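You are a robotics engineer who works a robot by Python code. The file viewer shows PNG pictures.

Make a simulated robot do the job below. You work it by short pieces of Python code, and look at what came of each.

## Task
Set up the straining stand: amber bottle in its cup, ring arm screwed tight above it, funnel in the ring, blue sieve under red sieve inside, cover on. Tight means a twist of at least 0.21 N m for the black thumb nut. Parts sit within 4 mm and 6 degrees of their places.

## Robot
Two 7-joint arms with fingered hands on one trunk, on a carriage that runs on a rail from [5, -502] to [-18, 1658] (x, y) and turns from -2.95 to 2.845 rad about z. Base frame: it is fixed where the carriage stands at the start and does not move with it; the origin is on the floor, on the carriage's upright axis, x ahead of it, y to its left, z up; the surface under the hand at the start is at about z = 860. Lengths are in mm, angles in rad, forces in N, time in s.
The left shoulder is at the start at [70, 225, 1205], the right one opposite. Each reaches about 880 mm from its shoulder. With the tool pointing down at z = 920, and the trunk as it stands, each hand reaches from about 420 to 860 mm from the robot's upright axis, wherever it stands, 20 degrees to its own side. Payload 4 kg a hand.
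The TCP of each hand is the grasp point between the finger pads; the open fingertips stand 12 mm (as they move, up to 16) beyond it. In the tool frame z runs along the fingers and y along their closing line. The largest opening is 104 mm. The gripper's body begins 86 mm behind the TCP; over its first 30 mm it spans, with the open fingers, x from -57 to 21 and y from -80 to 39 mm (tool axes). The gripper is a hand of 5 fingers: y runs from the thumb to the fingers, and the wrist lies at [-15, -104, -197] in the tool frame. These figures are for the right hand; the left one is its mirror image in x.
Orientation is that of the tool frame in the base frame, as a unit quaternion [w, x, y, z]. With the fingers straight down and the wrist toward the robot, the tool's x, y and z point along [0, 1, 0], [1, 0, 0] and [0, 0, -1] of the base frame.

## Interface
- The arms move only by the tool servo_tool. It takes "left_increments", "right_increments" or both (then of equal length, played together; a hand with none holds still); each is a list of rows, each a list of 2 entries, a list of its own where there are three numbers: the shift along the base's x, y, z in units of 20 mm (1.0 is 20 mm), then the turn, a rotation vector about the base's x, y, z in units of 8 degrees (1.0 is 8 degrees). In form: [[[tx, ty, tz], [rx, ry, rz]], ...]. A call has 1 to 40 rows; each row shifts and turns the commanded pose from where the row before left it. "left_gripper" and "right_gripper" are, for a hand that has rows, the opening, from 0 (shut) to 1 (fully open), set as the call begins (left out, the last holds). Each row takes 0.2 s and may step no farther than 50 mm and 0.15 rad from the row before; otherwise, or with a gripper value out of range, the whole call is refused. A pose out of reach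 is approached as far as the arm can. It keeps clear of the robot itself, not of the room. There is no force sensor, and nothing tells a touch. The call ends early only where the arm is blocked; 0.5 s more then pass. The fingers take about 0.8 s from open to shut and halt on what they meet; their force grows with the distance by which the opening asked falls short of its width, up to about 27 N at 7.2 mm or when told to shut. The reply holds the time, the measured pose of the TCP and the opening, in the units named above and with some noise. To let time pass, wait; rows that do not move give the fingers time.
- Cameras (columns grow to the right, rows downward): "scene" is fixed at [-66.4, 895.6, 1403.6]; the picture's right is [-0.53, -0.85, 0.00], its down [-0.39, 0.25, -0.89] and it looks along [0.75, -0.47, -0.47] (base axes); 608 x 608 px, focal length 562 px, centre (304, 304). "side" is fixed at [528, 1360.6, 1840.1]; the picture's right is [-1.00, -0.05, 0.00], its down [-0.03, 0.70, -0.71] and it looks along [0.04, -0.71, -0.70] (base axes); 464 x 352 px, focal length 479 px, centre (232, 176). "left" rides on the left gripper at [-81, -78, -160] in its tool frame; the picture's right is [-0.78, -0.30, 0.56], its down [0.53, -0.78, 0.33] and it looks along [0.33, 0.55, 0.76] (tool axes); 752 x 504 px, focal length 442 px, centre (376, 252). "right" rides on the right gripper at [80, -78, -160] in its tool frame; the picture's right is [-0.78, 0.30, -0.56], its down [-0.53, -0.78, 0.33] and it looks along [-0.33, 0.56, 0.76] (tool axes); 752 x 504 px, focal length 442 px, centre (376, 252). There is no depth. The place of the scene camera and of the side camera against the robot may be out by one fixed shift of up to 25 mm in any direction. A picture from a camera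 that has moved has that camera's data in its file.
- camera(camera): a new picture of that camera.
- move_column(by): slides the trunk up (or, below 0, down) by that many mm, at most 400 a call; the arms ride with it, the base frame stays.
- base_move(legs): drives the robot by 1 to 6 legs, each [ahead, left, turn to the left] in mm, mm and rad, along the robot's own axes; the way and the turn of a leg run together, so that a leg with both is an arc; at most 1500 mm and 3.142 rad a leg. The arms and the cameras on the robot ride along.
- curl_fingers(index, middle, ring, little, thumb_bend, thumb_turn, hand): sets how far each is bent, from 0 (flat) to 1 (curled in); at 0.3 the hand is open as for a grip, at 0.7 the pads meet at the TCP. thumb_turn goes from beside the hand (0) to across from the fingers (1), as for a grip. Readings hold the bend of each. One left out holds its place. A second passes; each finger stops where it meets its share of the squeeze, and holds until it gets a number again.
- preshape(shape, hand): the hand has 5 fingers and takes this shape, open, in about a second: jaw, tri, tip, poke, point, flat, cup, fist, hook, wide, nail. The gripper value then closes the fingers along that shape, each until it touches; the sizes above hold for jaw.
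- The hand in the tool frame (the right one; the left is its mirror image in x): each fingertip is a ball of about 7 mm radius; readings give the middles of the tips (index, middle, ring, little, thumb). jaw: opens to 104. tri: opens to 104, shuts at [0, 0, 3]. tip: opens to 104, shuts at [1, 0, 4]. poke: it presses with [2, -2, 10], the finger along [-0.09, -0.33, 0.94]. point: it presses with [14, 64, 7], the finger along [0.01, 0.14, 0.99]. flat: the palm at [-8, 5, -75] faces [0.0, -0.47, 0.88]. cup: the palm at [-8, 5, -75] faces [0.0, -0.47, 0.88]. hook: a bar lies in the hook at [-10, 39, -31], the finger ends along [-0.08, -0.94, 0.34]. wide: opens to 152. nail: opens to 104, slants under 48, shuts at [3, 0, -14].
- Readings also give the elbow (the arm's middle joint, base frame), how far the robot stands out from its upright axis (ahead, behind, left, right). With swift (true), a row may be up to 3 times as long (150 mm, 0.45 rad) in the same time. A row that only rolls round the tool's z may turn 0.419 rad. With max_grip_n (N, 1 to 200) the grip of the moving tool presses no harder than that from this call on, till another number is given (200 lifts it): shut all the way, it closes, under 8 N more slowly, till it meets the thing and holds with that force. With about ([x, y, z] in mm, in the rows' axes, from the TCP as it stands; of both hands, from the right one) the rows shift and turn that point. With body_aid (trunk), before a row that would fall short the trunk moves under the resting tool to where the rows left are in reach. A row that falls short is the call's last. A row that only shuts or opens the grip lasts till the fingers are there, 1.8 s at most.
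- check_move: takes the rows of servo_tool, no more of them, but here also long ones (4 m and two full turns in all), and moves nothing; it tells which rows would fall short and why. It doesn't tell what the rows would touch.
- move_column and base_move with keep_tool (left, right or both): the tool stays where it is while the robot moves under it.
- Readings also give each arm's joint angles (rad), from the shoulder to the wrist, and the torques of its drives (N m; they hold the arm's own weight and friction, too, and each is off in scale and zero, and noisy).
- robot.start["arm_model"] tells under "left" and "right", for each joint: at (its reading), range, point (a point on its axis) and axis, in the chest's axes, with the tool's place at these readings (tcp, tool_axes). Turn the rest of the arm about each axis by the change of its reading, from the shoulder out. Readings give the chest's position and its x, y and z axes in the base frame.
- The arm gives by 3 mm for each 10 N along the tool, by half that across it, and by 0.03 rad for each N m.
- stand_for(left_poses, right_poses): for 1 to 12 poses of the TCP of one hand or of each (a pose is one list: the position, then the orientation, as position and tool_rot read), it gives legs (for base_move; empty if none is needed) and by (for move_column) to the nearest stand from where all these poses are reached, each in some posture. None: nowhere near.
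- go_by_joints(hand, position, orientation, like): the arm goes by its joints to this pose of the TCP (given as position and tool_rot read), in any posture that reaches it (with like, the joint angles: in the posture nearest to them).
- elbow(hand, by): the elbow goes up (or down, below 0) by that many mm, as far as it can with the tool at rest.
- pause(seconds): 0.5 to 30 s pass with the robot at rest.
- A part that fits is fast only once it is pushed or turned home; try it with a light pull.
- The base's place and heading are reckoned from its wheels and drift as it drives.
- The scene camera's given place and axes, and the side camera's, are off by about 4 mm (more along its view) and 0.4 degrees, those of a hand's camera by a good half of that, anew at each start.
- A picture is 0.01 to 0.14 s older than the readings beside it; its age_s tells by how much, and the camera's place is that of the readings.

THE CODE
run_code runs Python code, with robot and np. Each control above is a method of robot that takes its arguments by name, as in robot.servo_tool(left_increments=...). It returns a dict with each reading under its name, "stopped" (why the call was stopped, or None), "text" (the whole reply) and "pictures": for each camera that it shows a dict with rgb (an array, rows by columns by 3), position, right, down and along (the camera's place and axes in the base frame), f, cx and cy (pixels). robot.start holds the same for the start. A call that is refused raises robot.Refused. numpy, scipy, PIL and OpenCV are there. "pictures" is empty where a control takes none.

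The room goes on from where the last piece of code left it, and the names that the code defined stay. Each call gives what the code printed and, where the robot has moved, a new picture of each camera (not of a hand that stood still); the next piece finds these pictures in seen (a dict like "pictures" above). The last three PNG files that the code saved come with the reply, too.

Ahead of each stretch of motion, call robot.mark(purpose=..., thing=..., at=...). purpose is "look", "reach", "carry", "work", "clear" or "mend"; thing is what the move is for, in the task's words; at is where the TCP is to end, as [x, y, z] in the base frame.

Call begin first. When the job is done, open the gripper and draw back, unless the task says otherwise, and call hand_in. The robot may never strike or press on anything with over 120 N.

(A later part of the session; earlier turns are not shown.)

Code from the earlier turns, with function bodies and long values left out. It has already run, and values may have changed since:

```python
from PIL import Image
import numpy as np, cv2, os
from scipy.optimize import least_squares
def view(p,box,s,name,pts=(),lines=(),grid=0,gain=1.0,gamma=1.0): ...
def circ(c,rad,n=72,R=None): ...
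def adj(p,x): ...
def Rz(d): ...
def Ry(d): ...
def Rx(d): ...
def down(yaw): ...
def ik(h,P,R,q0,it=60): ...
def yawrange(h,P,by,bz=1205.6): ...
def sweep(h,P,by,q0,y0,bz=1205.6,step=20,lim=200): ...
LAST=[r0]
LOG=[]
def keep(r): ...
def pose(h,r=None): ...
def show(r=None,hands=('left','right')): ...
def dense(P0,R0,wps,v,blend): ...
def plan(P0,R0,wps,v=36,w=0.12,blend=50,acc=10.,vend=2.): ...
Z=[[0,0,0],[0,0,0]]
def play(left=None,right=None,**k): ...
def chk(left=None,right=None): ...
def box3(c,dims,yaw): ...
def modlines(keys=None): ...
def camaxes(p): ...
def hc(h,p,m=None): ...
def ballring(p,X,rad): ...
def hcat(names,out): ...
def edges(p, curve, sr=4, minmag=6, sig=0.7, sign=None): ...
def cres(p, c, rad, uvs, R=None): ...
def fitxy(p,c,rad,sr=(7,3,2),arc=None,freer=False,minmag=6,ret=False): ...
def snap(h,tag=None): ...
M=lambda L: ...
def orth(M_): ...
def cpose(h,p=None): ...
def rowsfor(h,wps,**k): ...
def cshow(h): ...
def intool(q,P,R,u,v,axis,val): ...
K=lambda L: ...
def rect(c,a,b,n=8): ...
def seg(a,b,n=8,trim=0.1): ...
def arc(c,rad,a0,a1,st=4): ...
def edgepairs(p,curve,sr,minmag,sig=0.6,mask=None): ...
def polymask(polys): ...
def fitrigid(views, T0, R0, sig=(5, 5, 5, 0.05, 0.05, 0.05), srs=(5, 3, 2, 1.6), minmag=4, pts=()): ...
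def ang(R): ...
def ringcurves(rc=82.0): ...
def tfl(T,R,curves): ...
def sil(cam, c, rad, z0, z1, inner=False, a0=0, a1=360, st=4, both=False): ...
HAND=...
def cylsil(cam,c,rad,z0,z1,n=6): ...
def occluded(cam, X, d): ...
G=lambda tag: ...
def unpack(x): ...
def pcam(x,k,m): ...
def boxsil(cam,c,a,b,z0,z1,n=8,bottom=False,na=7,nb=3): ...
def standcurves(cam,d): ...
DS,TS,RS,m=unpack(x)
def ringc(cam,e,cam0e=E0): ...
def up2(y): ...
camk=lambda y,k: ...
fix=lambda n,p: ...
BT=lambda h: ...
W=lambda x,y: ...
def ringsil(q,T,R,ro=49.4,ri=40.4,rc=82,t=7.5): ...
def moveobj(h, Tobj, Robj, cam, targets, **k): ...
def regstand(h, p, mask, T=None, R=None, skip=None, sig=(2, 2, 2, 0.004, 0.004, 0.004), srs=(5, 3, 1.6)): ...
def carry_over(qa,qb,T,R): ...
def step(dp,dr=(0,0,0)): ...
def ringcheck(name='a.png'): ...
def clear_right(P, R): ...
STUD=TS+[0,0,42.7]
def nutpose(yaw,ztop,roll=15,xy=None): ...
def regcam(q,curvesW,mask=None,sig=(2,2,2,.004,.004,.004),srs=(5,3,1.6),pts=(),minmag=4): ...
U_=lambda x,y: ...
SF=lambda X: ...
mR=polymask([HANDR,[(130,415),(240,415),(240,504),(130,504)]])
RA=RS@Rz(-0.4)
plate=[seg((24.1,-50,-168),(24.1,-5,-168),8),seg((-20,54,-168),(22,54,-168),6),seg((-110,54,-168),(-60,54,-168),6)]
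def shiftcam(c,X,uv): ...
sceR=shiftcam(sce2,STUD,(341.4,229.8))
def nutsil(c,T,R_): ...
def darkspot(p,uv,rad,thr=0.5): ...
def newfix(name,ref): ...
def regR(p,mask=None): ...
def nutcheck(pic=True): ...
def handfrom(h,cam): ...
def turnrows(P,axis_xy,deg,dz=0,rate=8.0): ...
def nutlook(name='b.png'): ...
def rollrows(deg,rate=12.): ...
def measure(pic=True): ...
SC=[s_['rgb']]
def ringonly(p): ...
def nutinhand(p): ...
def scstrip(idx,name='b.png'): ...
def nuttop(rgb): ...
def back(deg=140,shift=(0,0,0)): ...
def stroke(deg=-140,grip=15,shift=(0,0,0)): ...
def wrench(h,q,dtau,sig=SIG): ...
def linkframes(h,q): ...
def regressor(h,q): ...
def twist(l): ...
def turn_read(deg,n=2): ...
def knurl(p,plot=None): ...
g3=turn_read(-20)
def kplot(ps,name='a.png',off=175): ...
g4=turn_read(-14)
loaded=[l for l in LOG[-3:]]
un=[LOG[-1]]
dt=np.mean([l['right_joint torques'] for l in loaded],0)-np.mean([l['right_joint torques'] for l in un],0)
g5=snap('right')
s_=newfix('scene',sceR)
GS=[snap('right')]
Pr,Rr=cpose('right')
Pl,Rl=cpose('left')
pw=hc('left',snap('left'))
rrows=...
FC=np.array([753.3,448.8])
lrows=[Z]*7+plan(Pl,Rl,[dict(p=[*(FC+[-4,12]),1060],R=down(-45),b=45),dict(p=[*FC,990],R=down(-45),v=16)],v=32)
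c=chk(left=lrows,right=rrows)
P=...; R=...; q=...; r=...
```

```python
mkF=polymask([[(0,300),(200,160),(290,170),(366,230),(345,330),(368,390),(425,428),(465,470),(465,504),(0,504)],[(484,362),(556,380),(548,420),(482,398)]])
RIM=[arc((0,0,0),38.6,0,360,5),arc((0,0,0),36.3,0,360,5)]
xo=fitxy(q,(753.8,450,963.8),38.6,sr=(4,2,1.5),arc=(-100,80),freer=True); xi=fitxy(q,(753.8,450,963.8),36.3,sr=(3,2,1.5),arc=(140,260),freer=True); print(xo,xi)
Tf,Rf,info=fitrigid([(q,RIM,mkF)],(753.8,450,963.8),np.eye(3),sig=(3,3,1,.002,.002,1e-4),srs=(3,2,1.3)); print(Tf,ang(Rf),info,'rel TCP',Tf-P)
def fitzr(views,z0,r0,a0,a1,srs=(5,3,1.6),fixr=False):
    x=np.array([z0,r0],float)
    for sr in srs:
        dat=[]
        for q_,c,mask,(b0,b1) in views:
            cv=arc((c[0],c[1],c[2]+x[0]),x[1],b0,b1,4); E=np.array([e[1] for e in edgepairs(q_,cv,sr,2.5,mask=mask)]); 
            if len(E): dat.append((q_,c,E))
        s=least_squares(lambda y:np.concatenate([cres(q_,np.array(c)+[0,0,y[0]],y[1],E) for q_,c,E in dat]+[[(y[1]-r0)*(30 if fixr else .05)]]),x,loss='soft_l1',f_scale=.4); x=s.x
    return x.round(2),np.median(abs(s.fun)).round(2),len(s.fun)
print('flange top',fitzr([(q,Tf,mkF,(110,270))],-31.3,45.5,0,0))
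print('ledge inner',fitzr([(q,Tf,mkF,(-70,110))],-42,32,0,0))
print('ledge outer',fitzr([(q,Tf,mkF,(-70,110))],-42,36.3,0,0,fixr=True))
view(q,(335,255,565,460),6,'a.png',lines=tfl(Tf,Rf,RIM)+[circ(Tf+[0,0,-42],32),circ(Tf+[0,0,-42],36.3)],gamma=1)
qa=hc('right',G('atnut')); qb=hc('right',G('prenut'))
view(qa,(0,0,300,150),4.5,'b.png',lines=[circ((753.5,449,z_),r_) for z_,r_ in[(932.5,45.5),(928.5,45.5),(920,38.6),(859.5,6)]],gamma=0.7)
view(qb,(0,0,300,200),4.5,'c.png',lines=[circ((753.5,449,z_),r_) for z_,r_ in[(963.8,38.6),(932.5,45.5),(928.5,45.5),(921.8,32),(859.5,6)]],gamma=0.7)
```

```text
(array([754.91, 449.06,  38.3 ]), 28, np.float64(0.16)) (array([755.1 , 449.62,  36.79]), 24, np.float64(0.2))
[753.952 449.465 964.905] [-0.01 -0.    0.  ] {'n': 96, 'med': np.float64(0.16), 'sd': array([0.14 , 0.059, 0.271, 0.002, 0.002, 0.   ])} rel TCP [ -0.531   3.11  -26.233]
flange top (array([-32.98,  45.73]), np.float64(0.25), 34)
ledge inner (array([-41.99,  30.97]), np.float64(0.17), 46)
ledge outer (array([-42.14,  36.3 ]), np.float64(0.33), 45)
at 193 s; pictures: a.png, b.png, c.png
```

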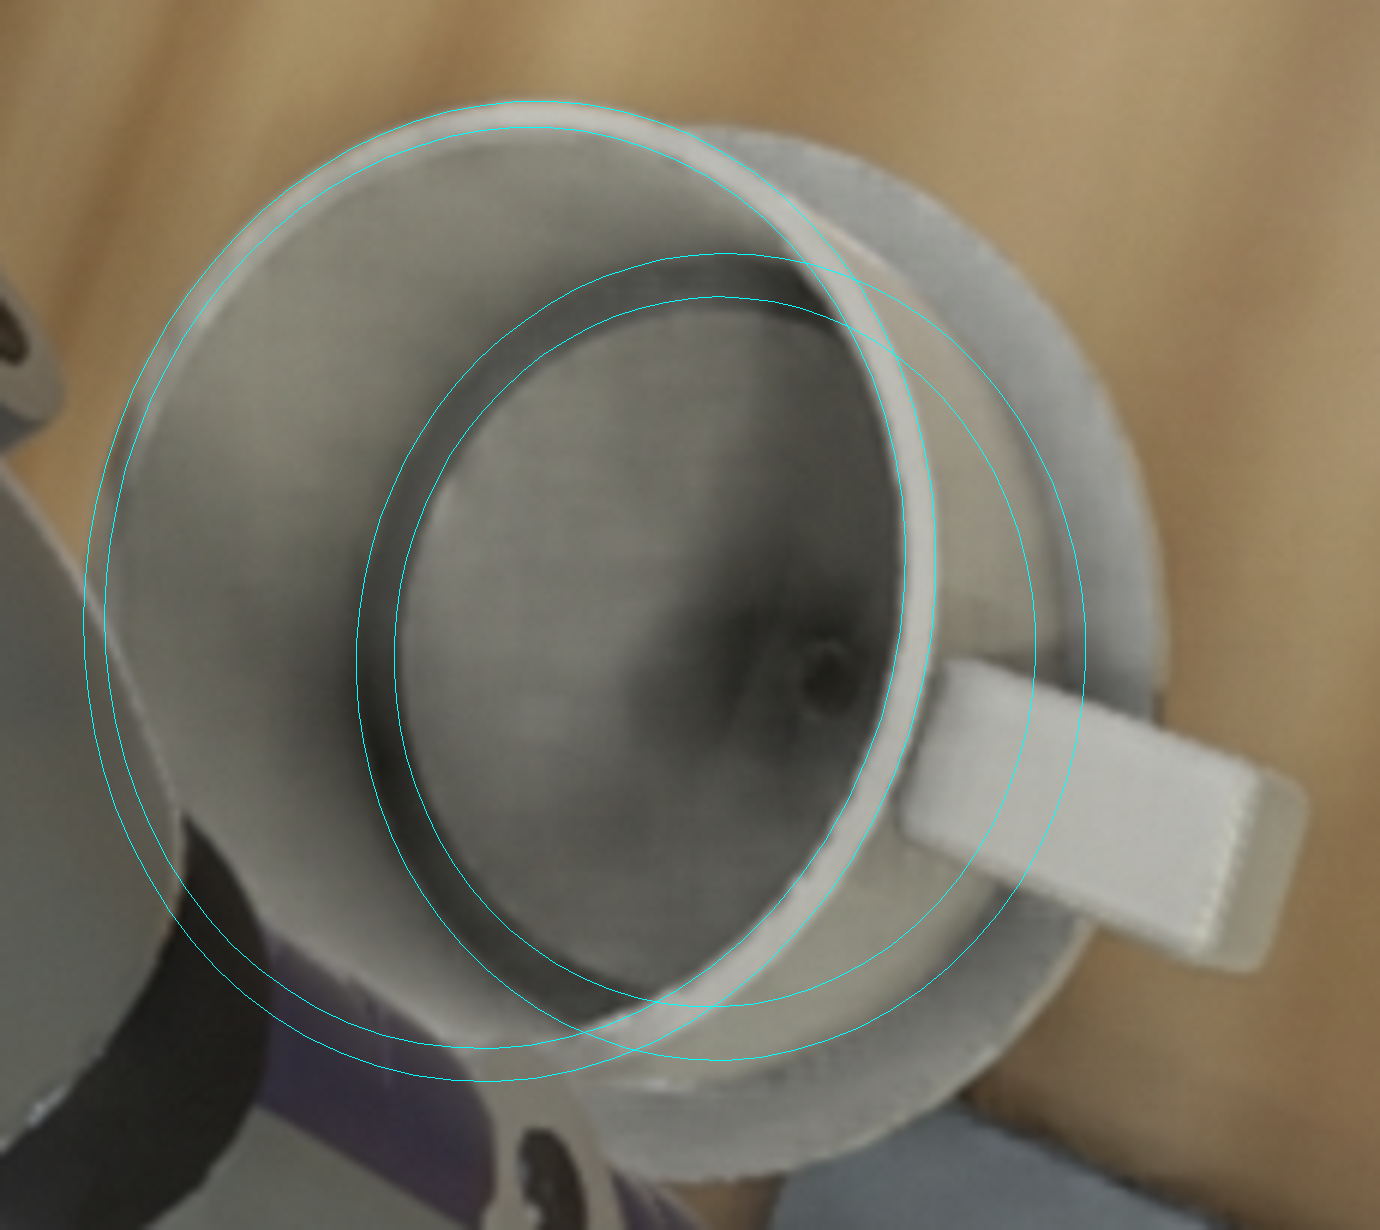

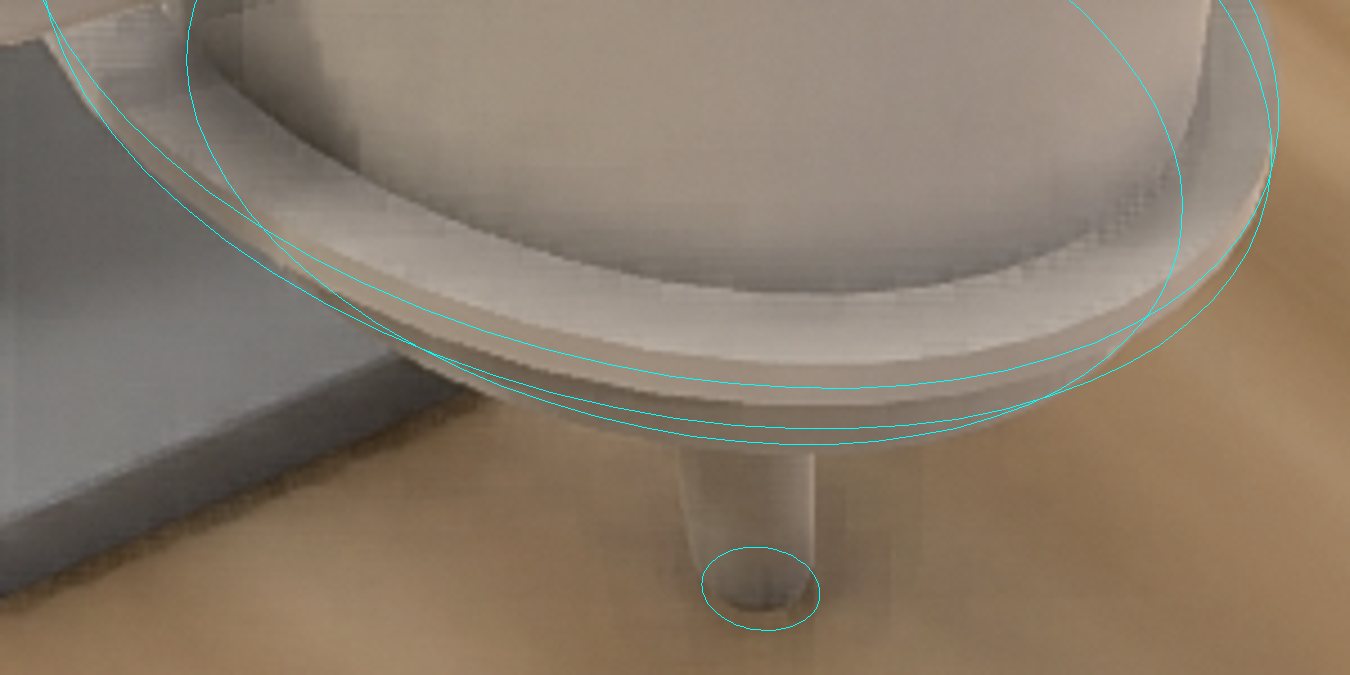

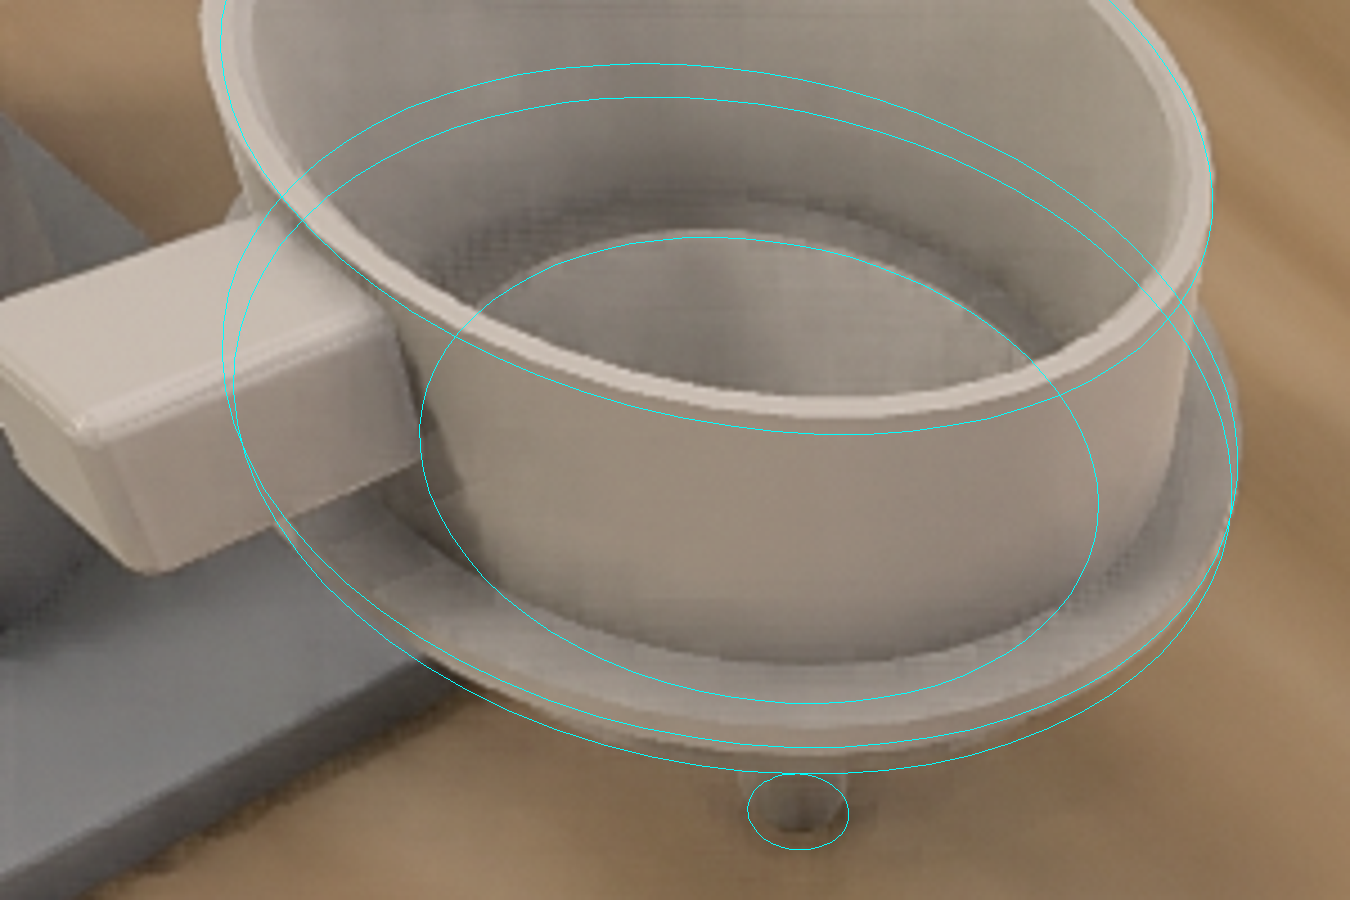

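```python
tgt=np.array([Tf[0]+0.3,Tf[1]-0.3,Tf[2]-10.5])
rows=plan(P,R,[dict(p=tgt+[0,0,22],R=down(-45),b=8),dict(p=tgt,R=down(-45),v=7)],v=9,acc=4)
r=play(left=rows,left_gripper=0.92); show(r,['left']); print(r['left_fingertips'])
p=snap('left','atfunnel'); q=hc('left',p); P,R=cpose('left',p)
mkF2=polymask([[(0,300),(200,160),(290,170),(372,225),(372,250),(345,262),(348,335),(335,345),(368,390),(425,420),(460,460),(460,504),(0,504)],[(450,350),(540,360),(535,420),(440,400)]])
Tf2,Rf2,info=fitrigid([(q,RIM,mkF2)],P+[0,0,10.5],np.eye(3),sig=(3,3,1,.002,.002,1e-4),srs=(6,3,2,1.3)); print(info,'rim in tool',R.T@(Tf2-P))
view(q,(250,190,560,480),4,'a.png',lines=tfl(Tf2,Rf2,RIM),pts=P+np.array(r['left_fingertips'])@R.T)
```

```text
t 194.7 stopped None
left [753.4 450.5 955. ] yaw -45.18 zaxis [ 0.002  0.001 -1.   ] w 95.5 tip q [1.504, 0.18, -1.628, 0.691, 1.805, -0.862, -0.372] tau [21.39, 0.49, 4.57, 0.11, 0.13, 1.0, 0.05]
[[0.1, 53.0, 3.8], [8.8, -4.2, -47.1], [24.6, -7.4, -54.9], [36.9, -8.9, -61.9], [0.2, -56.2, 3.3]]
{'n': 61, 'med': np.float64(0.32), 'sd': array([0.252, 0.095, 0.482, 0.002, 0.003, 0.   ])} rim in tool [ 1.156  1.4   -6.389]
at 195 s; pictures: scene, left, side, a.png
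```

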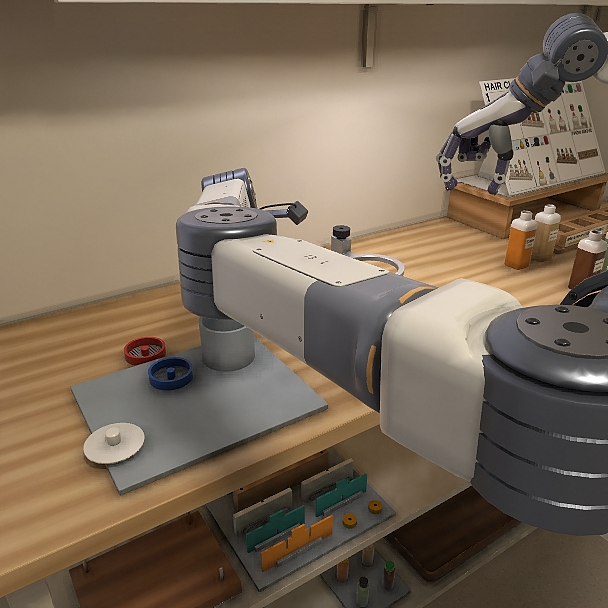

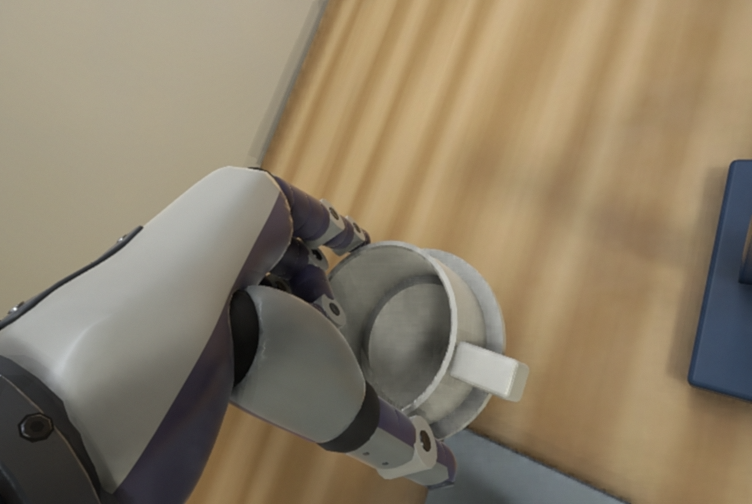

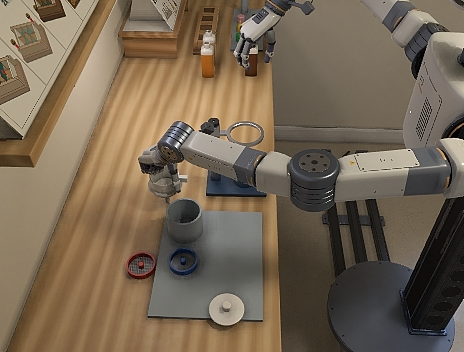

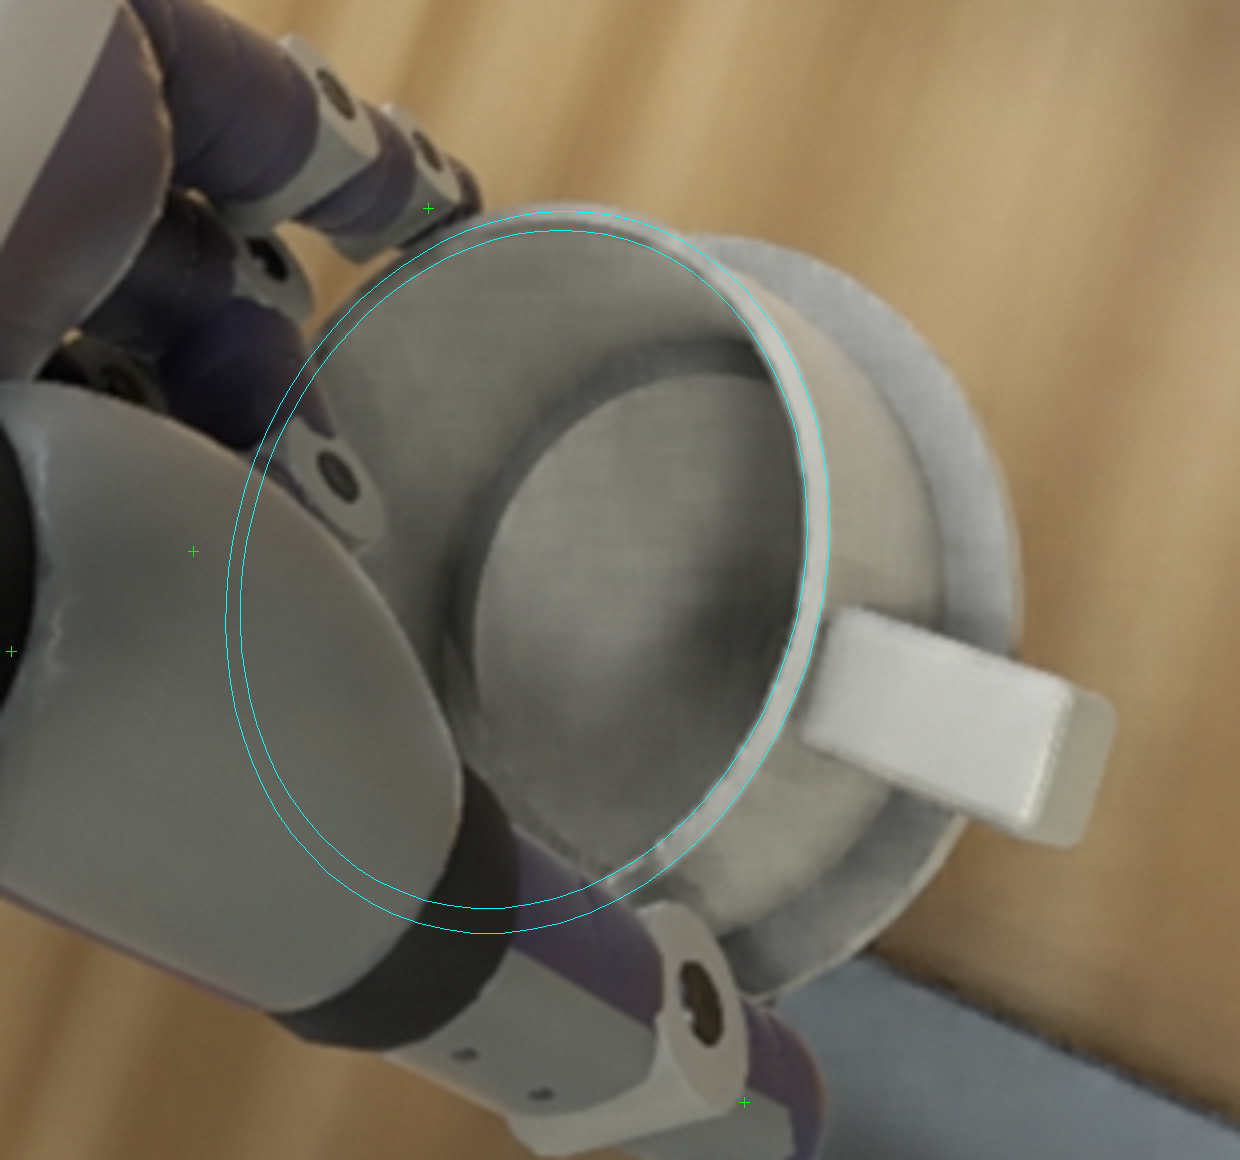

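```python
import inspect
show()
ql=snap('left'); qr=snap('right'); qs=snap('scene'); qd=snap('side')
Image.fromarray(ql['rgb']).save('l.png'); Image.fromarray(qr['rgb']).save('r.png'); Image.fromarray(qs['rgb']).save('s.png')
print(LAST[0]['text'])
```

```text
t 194.7 stopped None
left [753.4 450.5 955. ] yaw -45.18 zaxis [ 0.002  0.001 -1.   ] w 95.5 tip q [1.504, 0.18, -1.628, 0.691, 1.805, -0.862, -0.372] tau [21.39, 0.49, 4.57, 0.11, 0.13, 1.0, 0.05]
right [ 521.9  199.8 1159.2] yaw 29.90 zaxis [ 0.005 -0.003 -1.   ] w 48.5 tri q [1.998, 1.052, -1.625, 1.96, -1.522, 1.19, -2.7] tau [12.79, -4.6, 6.99, -2.13, -0.1, -0.73, 0.19]
clock: 194.7
left_position: [753.4, 450.5, 955.0]
left_tool_rot: [0.0, 0.924, 0.381, 0.001]
left_grip_width: 95.5
left_shape: tip
left_bend: [0.33, 0.93, 0.95, 0.96, 0.33, 0.97]
left_fingertips: [[0.1, 53.0, 3.8], [8.8, -4.2, -47.1], [24.6, -7.4, -54.9], [36.9, -8.9, -61.9], [0.2, -56.2, 3.3]]
left_joint angles: [1.504, 0.18, -1.628, 0.691, 1.805, -0.862, -0.372]
left_joint torques: [21.39, 0.49, 4.57, 0.11, 0.13, 1.0, 0.05]
left_elbow: [401.0, 670.8, 1184.9]
right_position: [521.9, 199.8, 1159.2]
right_tool_rot: [0.003, 0.501, 0.866, 0.0]
right_grip_width: 48.5
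right_shape: tri
right_bend: [0.51, 0.52, 0.95, 0.96, 0.5, 1.0]
right_fingertips: [[8.8, 31.2, 4.5], [-8.6, 31.7, 3.2], [-24.7, -6.7, -55.0], [-35.6, -7.3, -62.2], [-0.6, -31.3, 3.0]]
right_joint angles: [1.998, 1.052, -1.625, 1.96, -1.522, 1.19, -2.7]
right_joint torques: [12.79, -4.6, 6.99, -2.13, -0.1, -0.73, 0.19]
right_elbow: [236.8, -105.7, 1280.1]
left joints allow a turn about the tool's z of: [0.175, -1.571]
trunk travel left (down, up): [-700.0, 240.0]
robot x, y, heading: [-4.9, 403.4, 0.004]
stands out: [818.0, 228.0, 1475.0, 1127.0]
chest position: [-4.2, 402.8, 1206.0]
chest axes: [[1.0, 0.0045, -0.0001], [-0.0045, 1.0, 0.0001], [0.0001, -0.0001, 1.0]]
at 195 s; pictures: l.png, r.png, s.png
```

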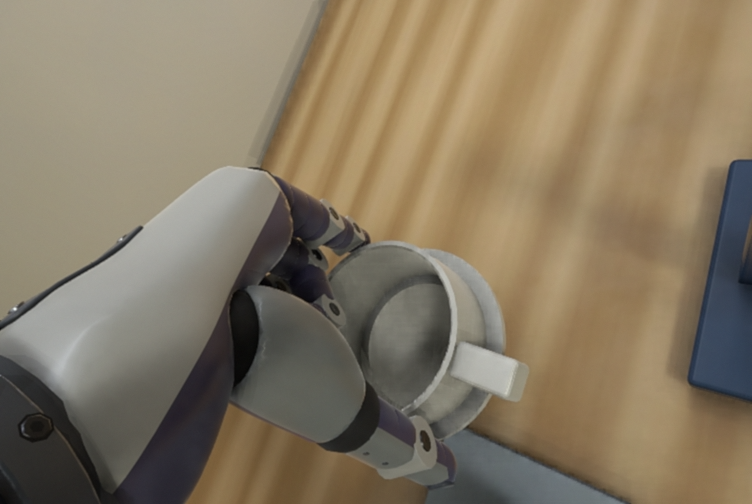

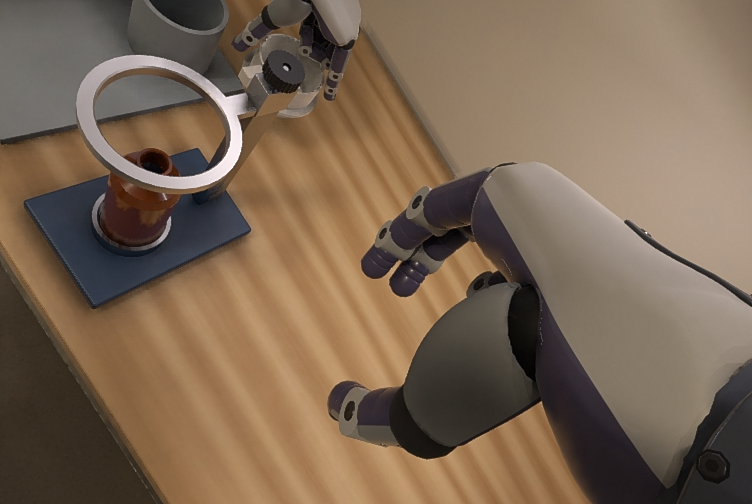

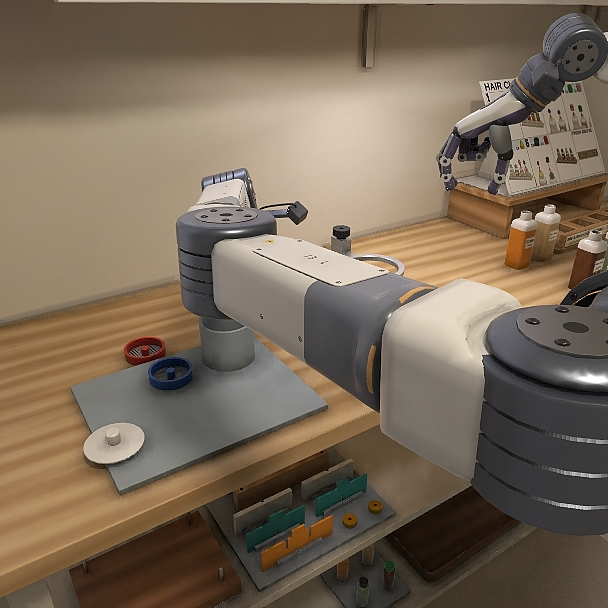

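```python
robot.mark(purpose='reach',thing='funnel',at=[753.5,450,955])
r=play(left=[Z,Z],left_gripper=0.0,max_grip_n=12)
show(r,['left']); print(r['left_fingertips'],r['left_bend'])
ql=snap('left','fun_closed'); qr=snap('right')
view(ql,(270,190,590,500),2.5,'l.png'); view(qr,(200,0,400,150),4,'r.png')
```

```text
t 196.2 stopped None
left [753.3 450.9 954.9] yaw -45.18 zaxis [ 0.002  0.001 -1.   ] w 81.7 tip q [1.504, 0.18, -1.63, 0.691, 1.803, -0.862, -0.372] tau [22.05, -0.32, 4.88, -0.02, 0.29, 0.99, -0.01]
[[-0.9, 44.8, 5.0], [9.1, -3.2, -54.3], [24.8, -7.5, -61.9], [35.6, -7.2, -67.1], [-0.1, -42.6, 3.5]] [0.39, 0.97, 0.99, 1.0, 0.41, 0.99]
at 196 s; pictures: scene, left, side, l.png, r.png
```

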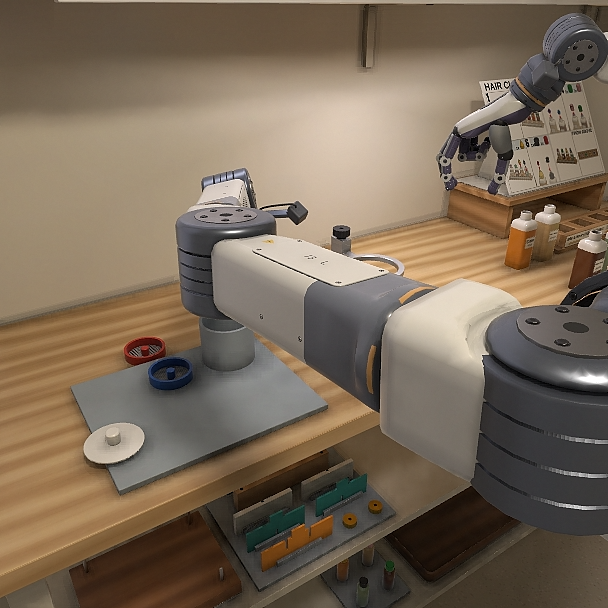

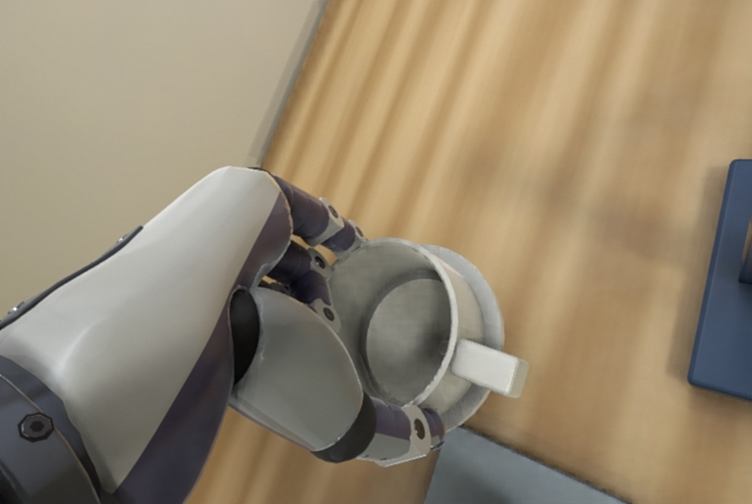

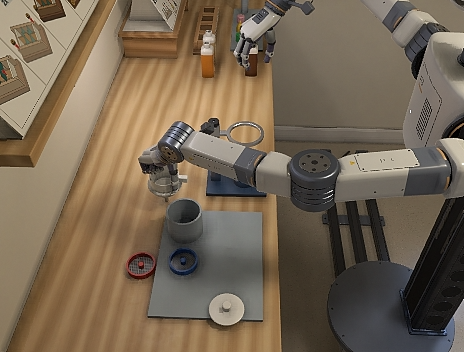

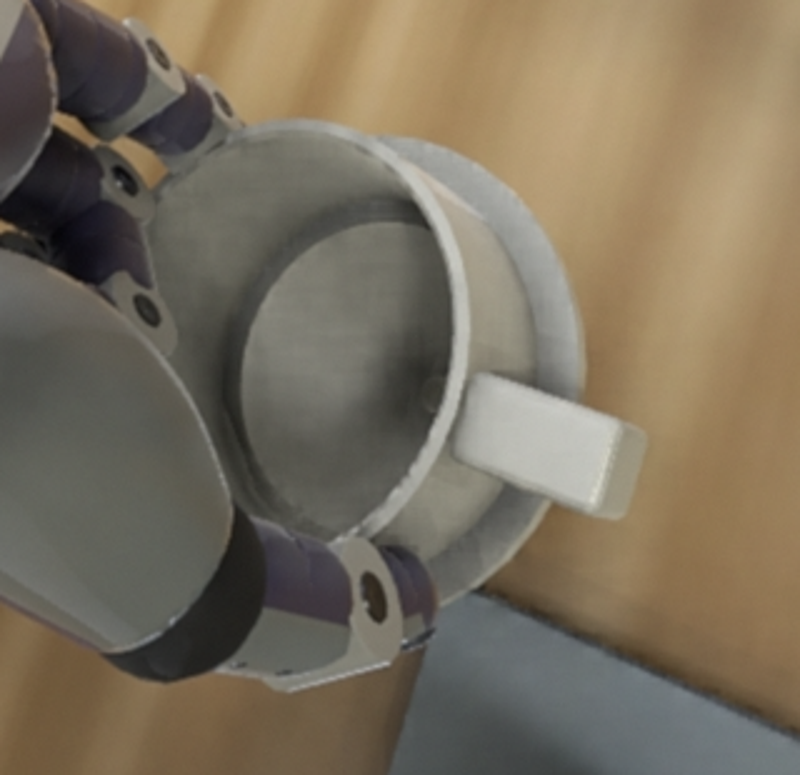

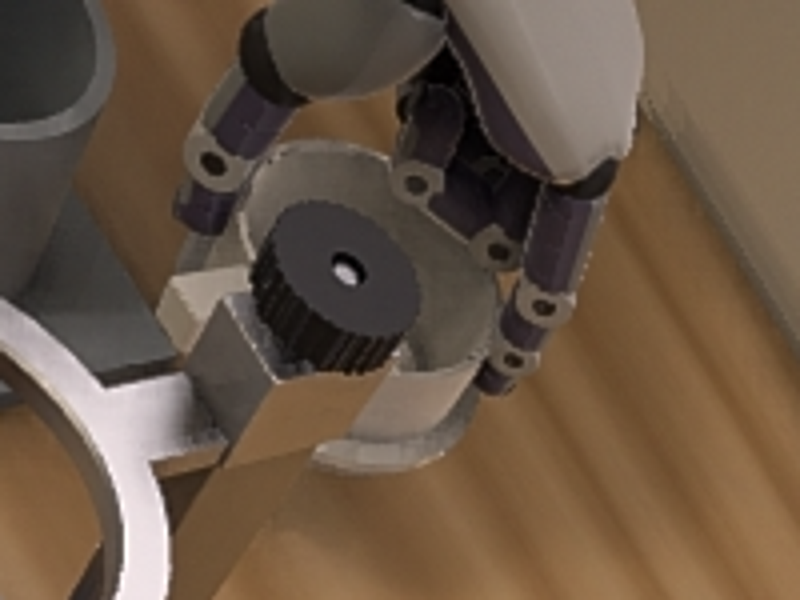

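```python
P,R=pose('left')
wps=[dict(p=[753.4,450.5,975],R=down(-45),v=9,b=0),dict(p=[750,450.5,1110],R=down(-45),v=30,b=70),dict(p=[650,450,1178],R=down(-45),v=30,b=60),dict(p=[542.4,370,1178],R=down(-45),v=28,b=28),dict(p=[542.4,370,1126],R=down(-45),v=14)]
rows=plan(P,down(-45),wps,acc=6)
X=P+np.cumsum(np.array([r_[0] for r_ in rows])*20,0); print(len(rows)); print(X.round(0))
rr=chk(left=rows)
```

```text
22
[[ 753.  451.  960.]
 [ 753.  451.  968.]
 [ 753.  450.  977.]
 [ 753.  450.  990.]
 [ 753.  450. 1008.]
 [ 752.  450. 1032.]
 [ 750.  450. 1061.]
 [ 743.  450. 1089.]
 [ 730.  450. 1115.]
 [ 711.  450. 1136.]
 [ 687.  450. 1152.]
 [ 661.  445. 1165.]
 [ 637.  435. 1174.]
 [ 613.  422. 1178.]
 [ 591.  406. 1178.]
 [ 571.  391. 1178.]
 [ 555.  379. 1176.]
 [ 546.  372. 1167.]
 [ 543.  370. 1155.]
 [ 542.  370. 1141.]
 [ 542.  370. 1131.]
 [ 542.  370. 1126.]]
22 rows: every row is in reach
left fingertips at the last pose, as now bent (base frame): [[573.0, 336.0, 1120.0], [546.0, 377.0, 1180.0], [554.0, 391.0, 1188.0], [561.0, 398.0, 1193.0], [511.0, 399.0, 1122.0]]
at 196 s; pictures: scene, side
```

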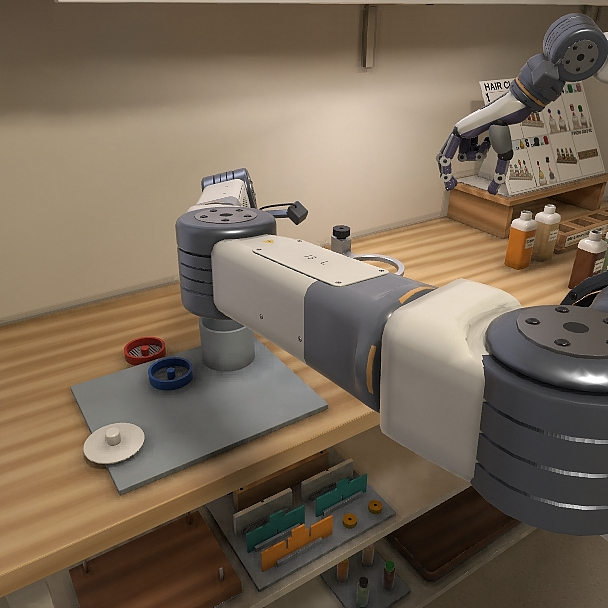

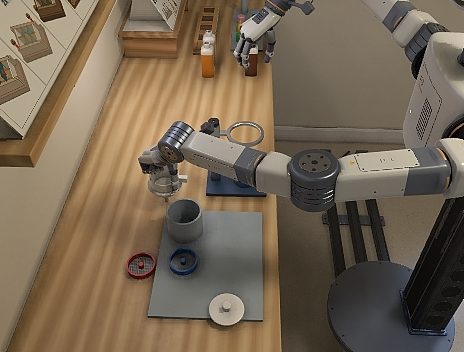

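```python
robot.mark(purpose='carry',thing='funnel',at=[542.4,370,1076])
r=play(left=rows)
show(r,['left']); print(r['left_fingertips'])
ql=snap('left','fun_over'); qr=snap('right','fun_overR'); qs=snap('scene','fun_overS'); qd=snap('side','fun_overD')
view(ql,(270,190,590,500),2.5,'l.png'); view(qr,(20,0,320,300),3,'r.png'); view(qs,(300,140,460,380),4,'s.png')
```

```text
t 201.1 stopped None
left [ 541.3  367.8 1125.6] yaw -45.18 zaxis [ 0.002  0.001 -1.   ] w 81.7 tip q [1.974, 0.415, -1.728, 1.705, 1.606, -0.969, 0.569] tau [16.47, 0.94, 6.92, -2.38, -0.39, 0.97, -0.07]
[[-0.9, 44.8, 5.0], [9.2, -2.1, -59.2], [25.2, -5.3, -65.8], [37.0, -4.8, -69.7], [1.1, -42.2, 3.8]]
at 201 s; pictures: scene, left, side, l.png, r.png, s.png
```

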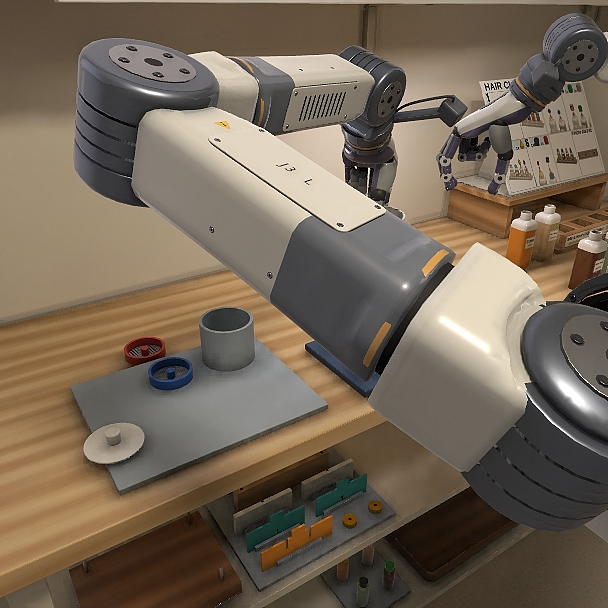

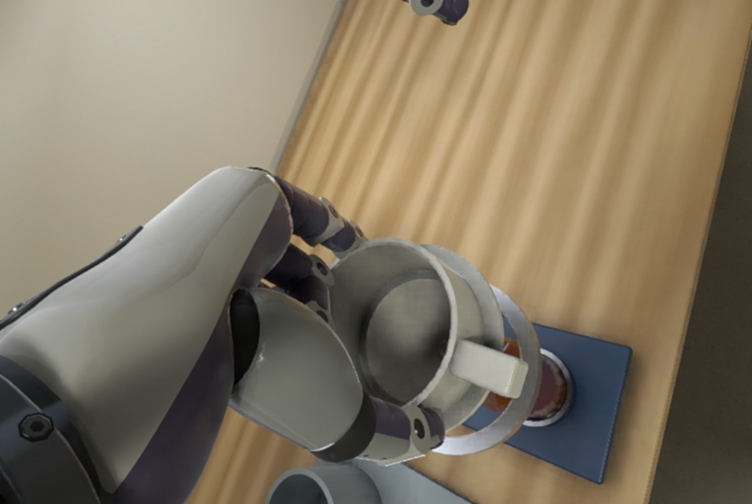

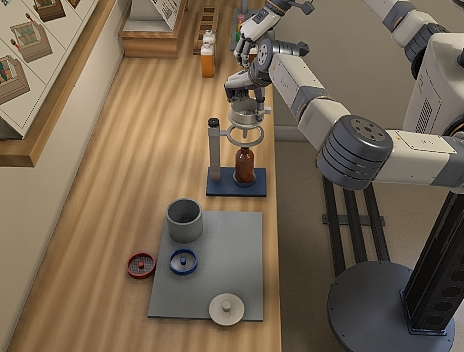

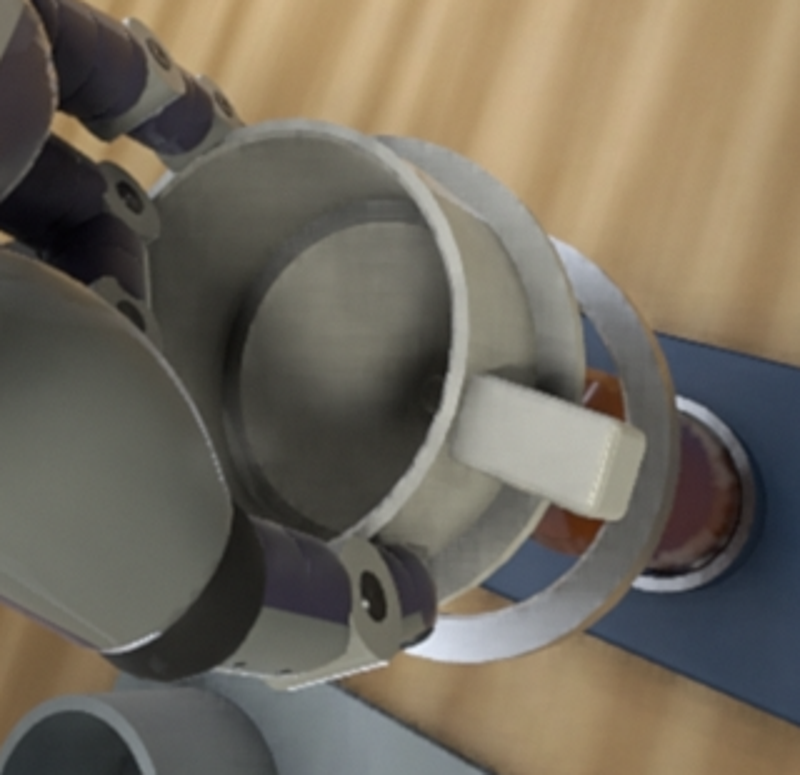

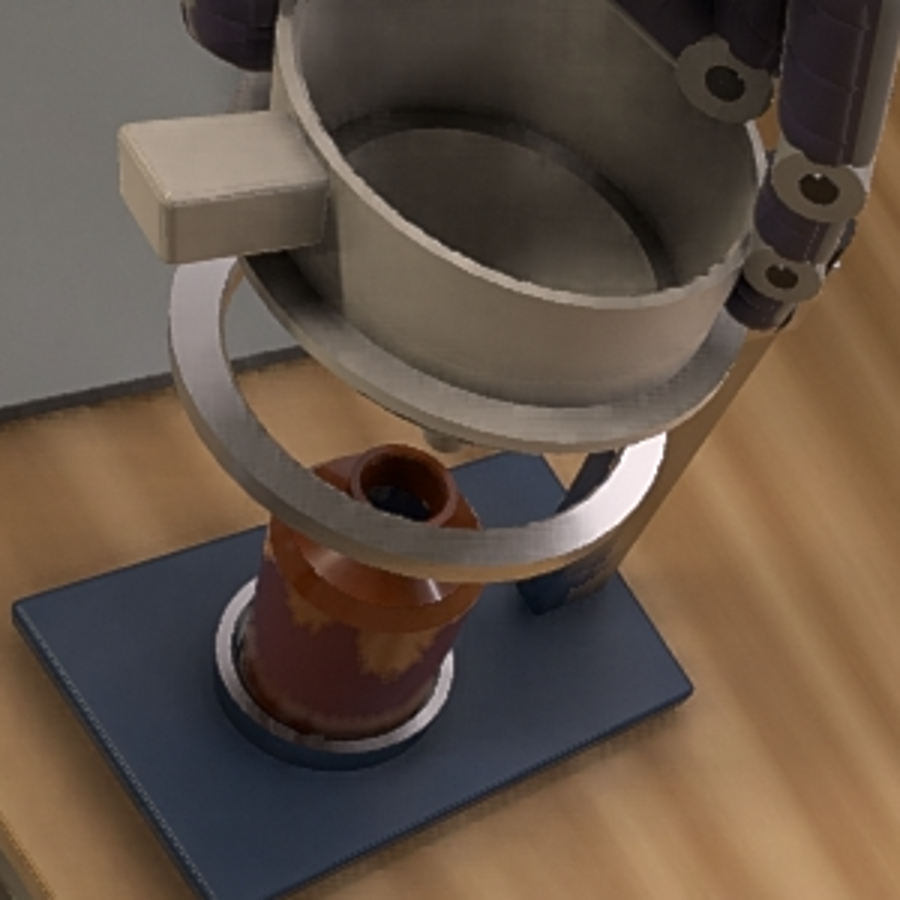

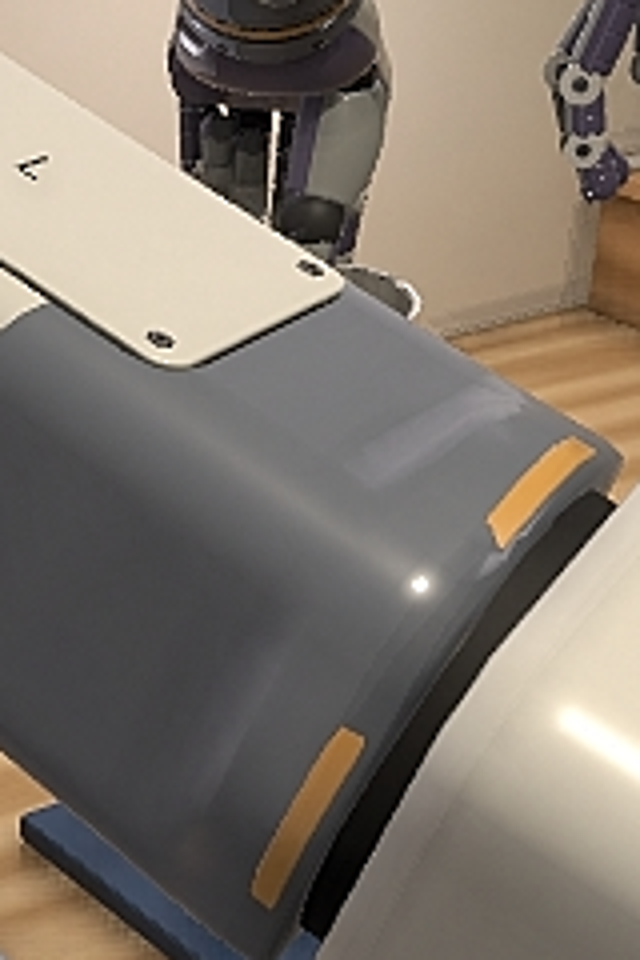

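```python
print(RIM if len(str(RIM))<300 else [np.array(c).shape for c in RIM]); print([ (np.array(c)[0].round(1),np.array(c)[-1].round(1)) for c in RIM])
print([ (np.array(c)[0].round(1),np.array(c)[-1].round(1)) for c in plate])
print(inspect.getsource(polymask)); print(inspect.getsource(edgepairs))
print(type(HAND),type(mR),type(mkF))
qR=hc('right',qr); qL=hc('left',ql)
cR=tfl(TS,RA,ringsil(qR,TS,RA,t=7))+tfl(TS,RS,plate)
cL=tfl(TS,RA,ringsil(qL,TS,RA,t=7))+tfl(TS,RS,plate)
view(qR,(20,0,320,320),3,'r.png',lines=cR,grid=20); view(qL,(300,200,660,500),2.7,'l.png',lines=cL,grid=20)
```

```text
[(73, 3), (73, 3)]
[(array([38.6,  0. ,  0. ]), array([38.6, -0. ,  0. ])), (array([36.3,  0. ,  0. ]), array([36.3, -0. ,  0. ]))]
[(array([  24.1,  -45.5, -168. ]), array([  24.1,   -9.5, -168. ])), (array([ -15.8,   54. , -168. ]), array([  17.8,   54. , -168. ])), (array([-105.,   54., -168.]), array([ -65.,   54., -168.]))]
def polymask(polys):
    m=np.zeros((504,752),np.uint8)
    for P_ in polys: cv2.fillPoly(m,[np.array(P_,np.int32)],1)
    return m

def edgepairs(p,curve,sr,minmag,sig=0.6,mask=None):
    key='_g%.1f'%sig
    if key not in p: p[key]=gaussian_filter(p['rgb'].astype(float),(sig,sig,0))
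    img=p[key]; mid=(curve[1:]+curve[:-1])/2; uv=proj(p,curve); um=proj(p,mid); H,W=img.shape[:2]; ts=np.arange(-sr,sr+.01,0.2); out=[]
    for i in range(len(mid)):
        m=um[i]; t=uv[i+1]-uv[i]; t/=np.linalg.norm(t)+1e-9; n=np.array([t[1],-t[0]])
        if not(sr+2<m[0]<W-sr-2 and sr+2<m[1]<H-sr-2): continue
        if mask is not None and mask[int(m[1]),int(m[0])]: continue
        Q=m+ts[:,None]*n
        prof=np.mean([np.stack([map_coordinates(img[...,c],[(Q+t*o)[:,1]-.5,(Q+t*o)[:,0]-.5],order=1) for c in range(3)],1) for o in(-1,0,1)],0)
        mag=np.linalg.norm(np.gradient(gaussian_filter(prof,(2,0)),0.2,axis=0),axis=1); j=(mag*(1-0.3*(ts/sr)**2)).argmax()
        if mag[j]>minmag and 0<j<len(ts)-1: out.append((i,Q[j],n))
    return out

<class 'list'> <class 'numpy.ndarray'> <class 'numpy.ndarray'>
at 201 s; pictures: r.png, l.png
```

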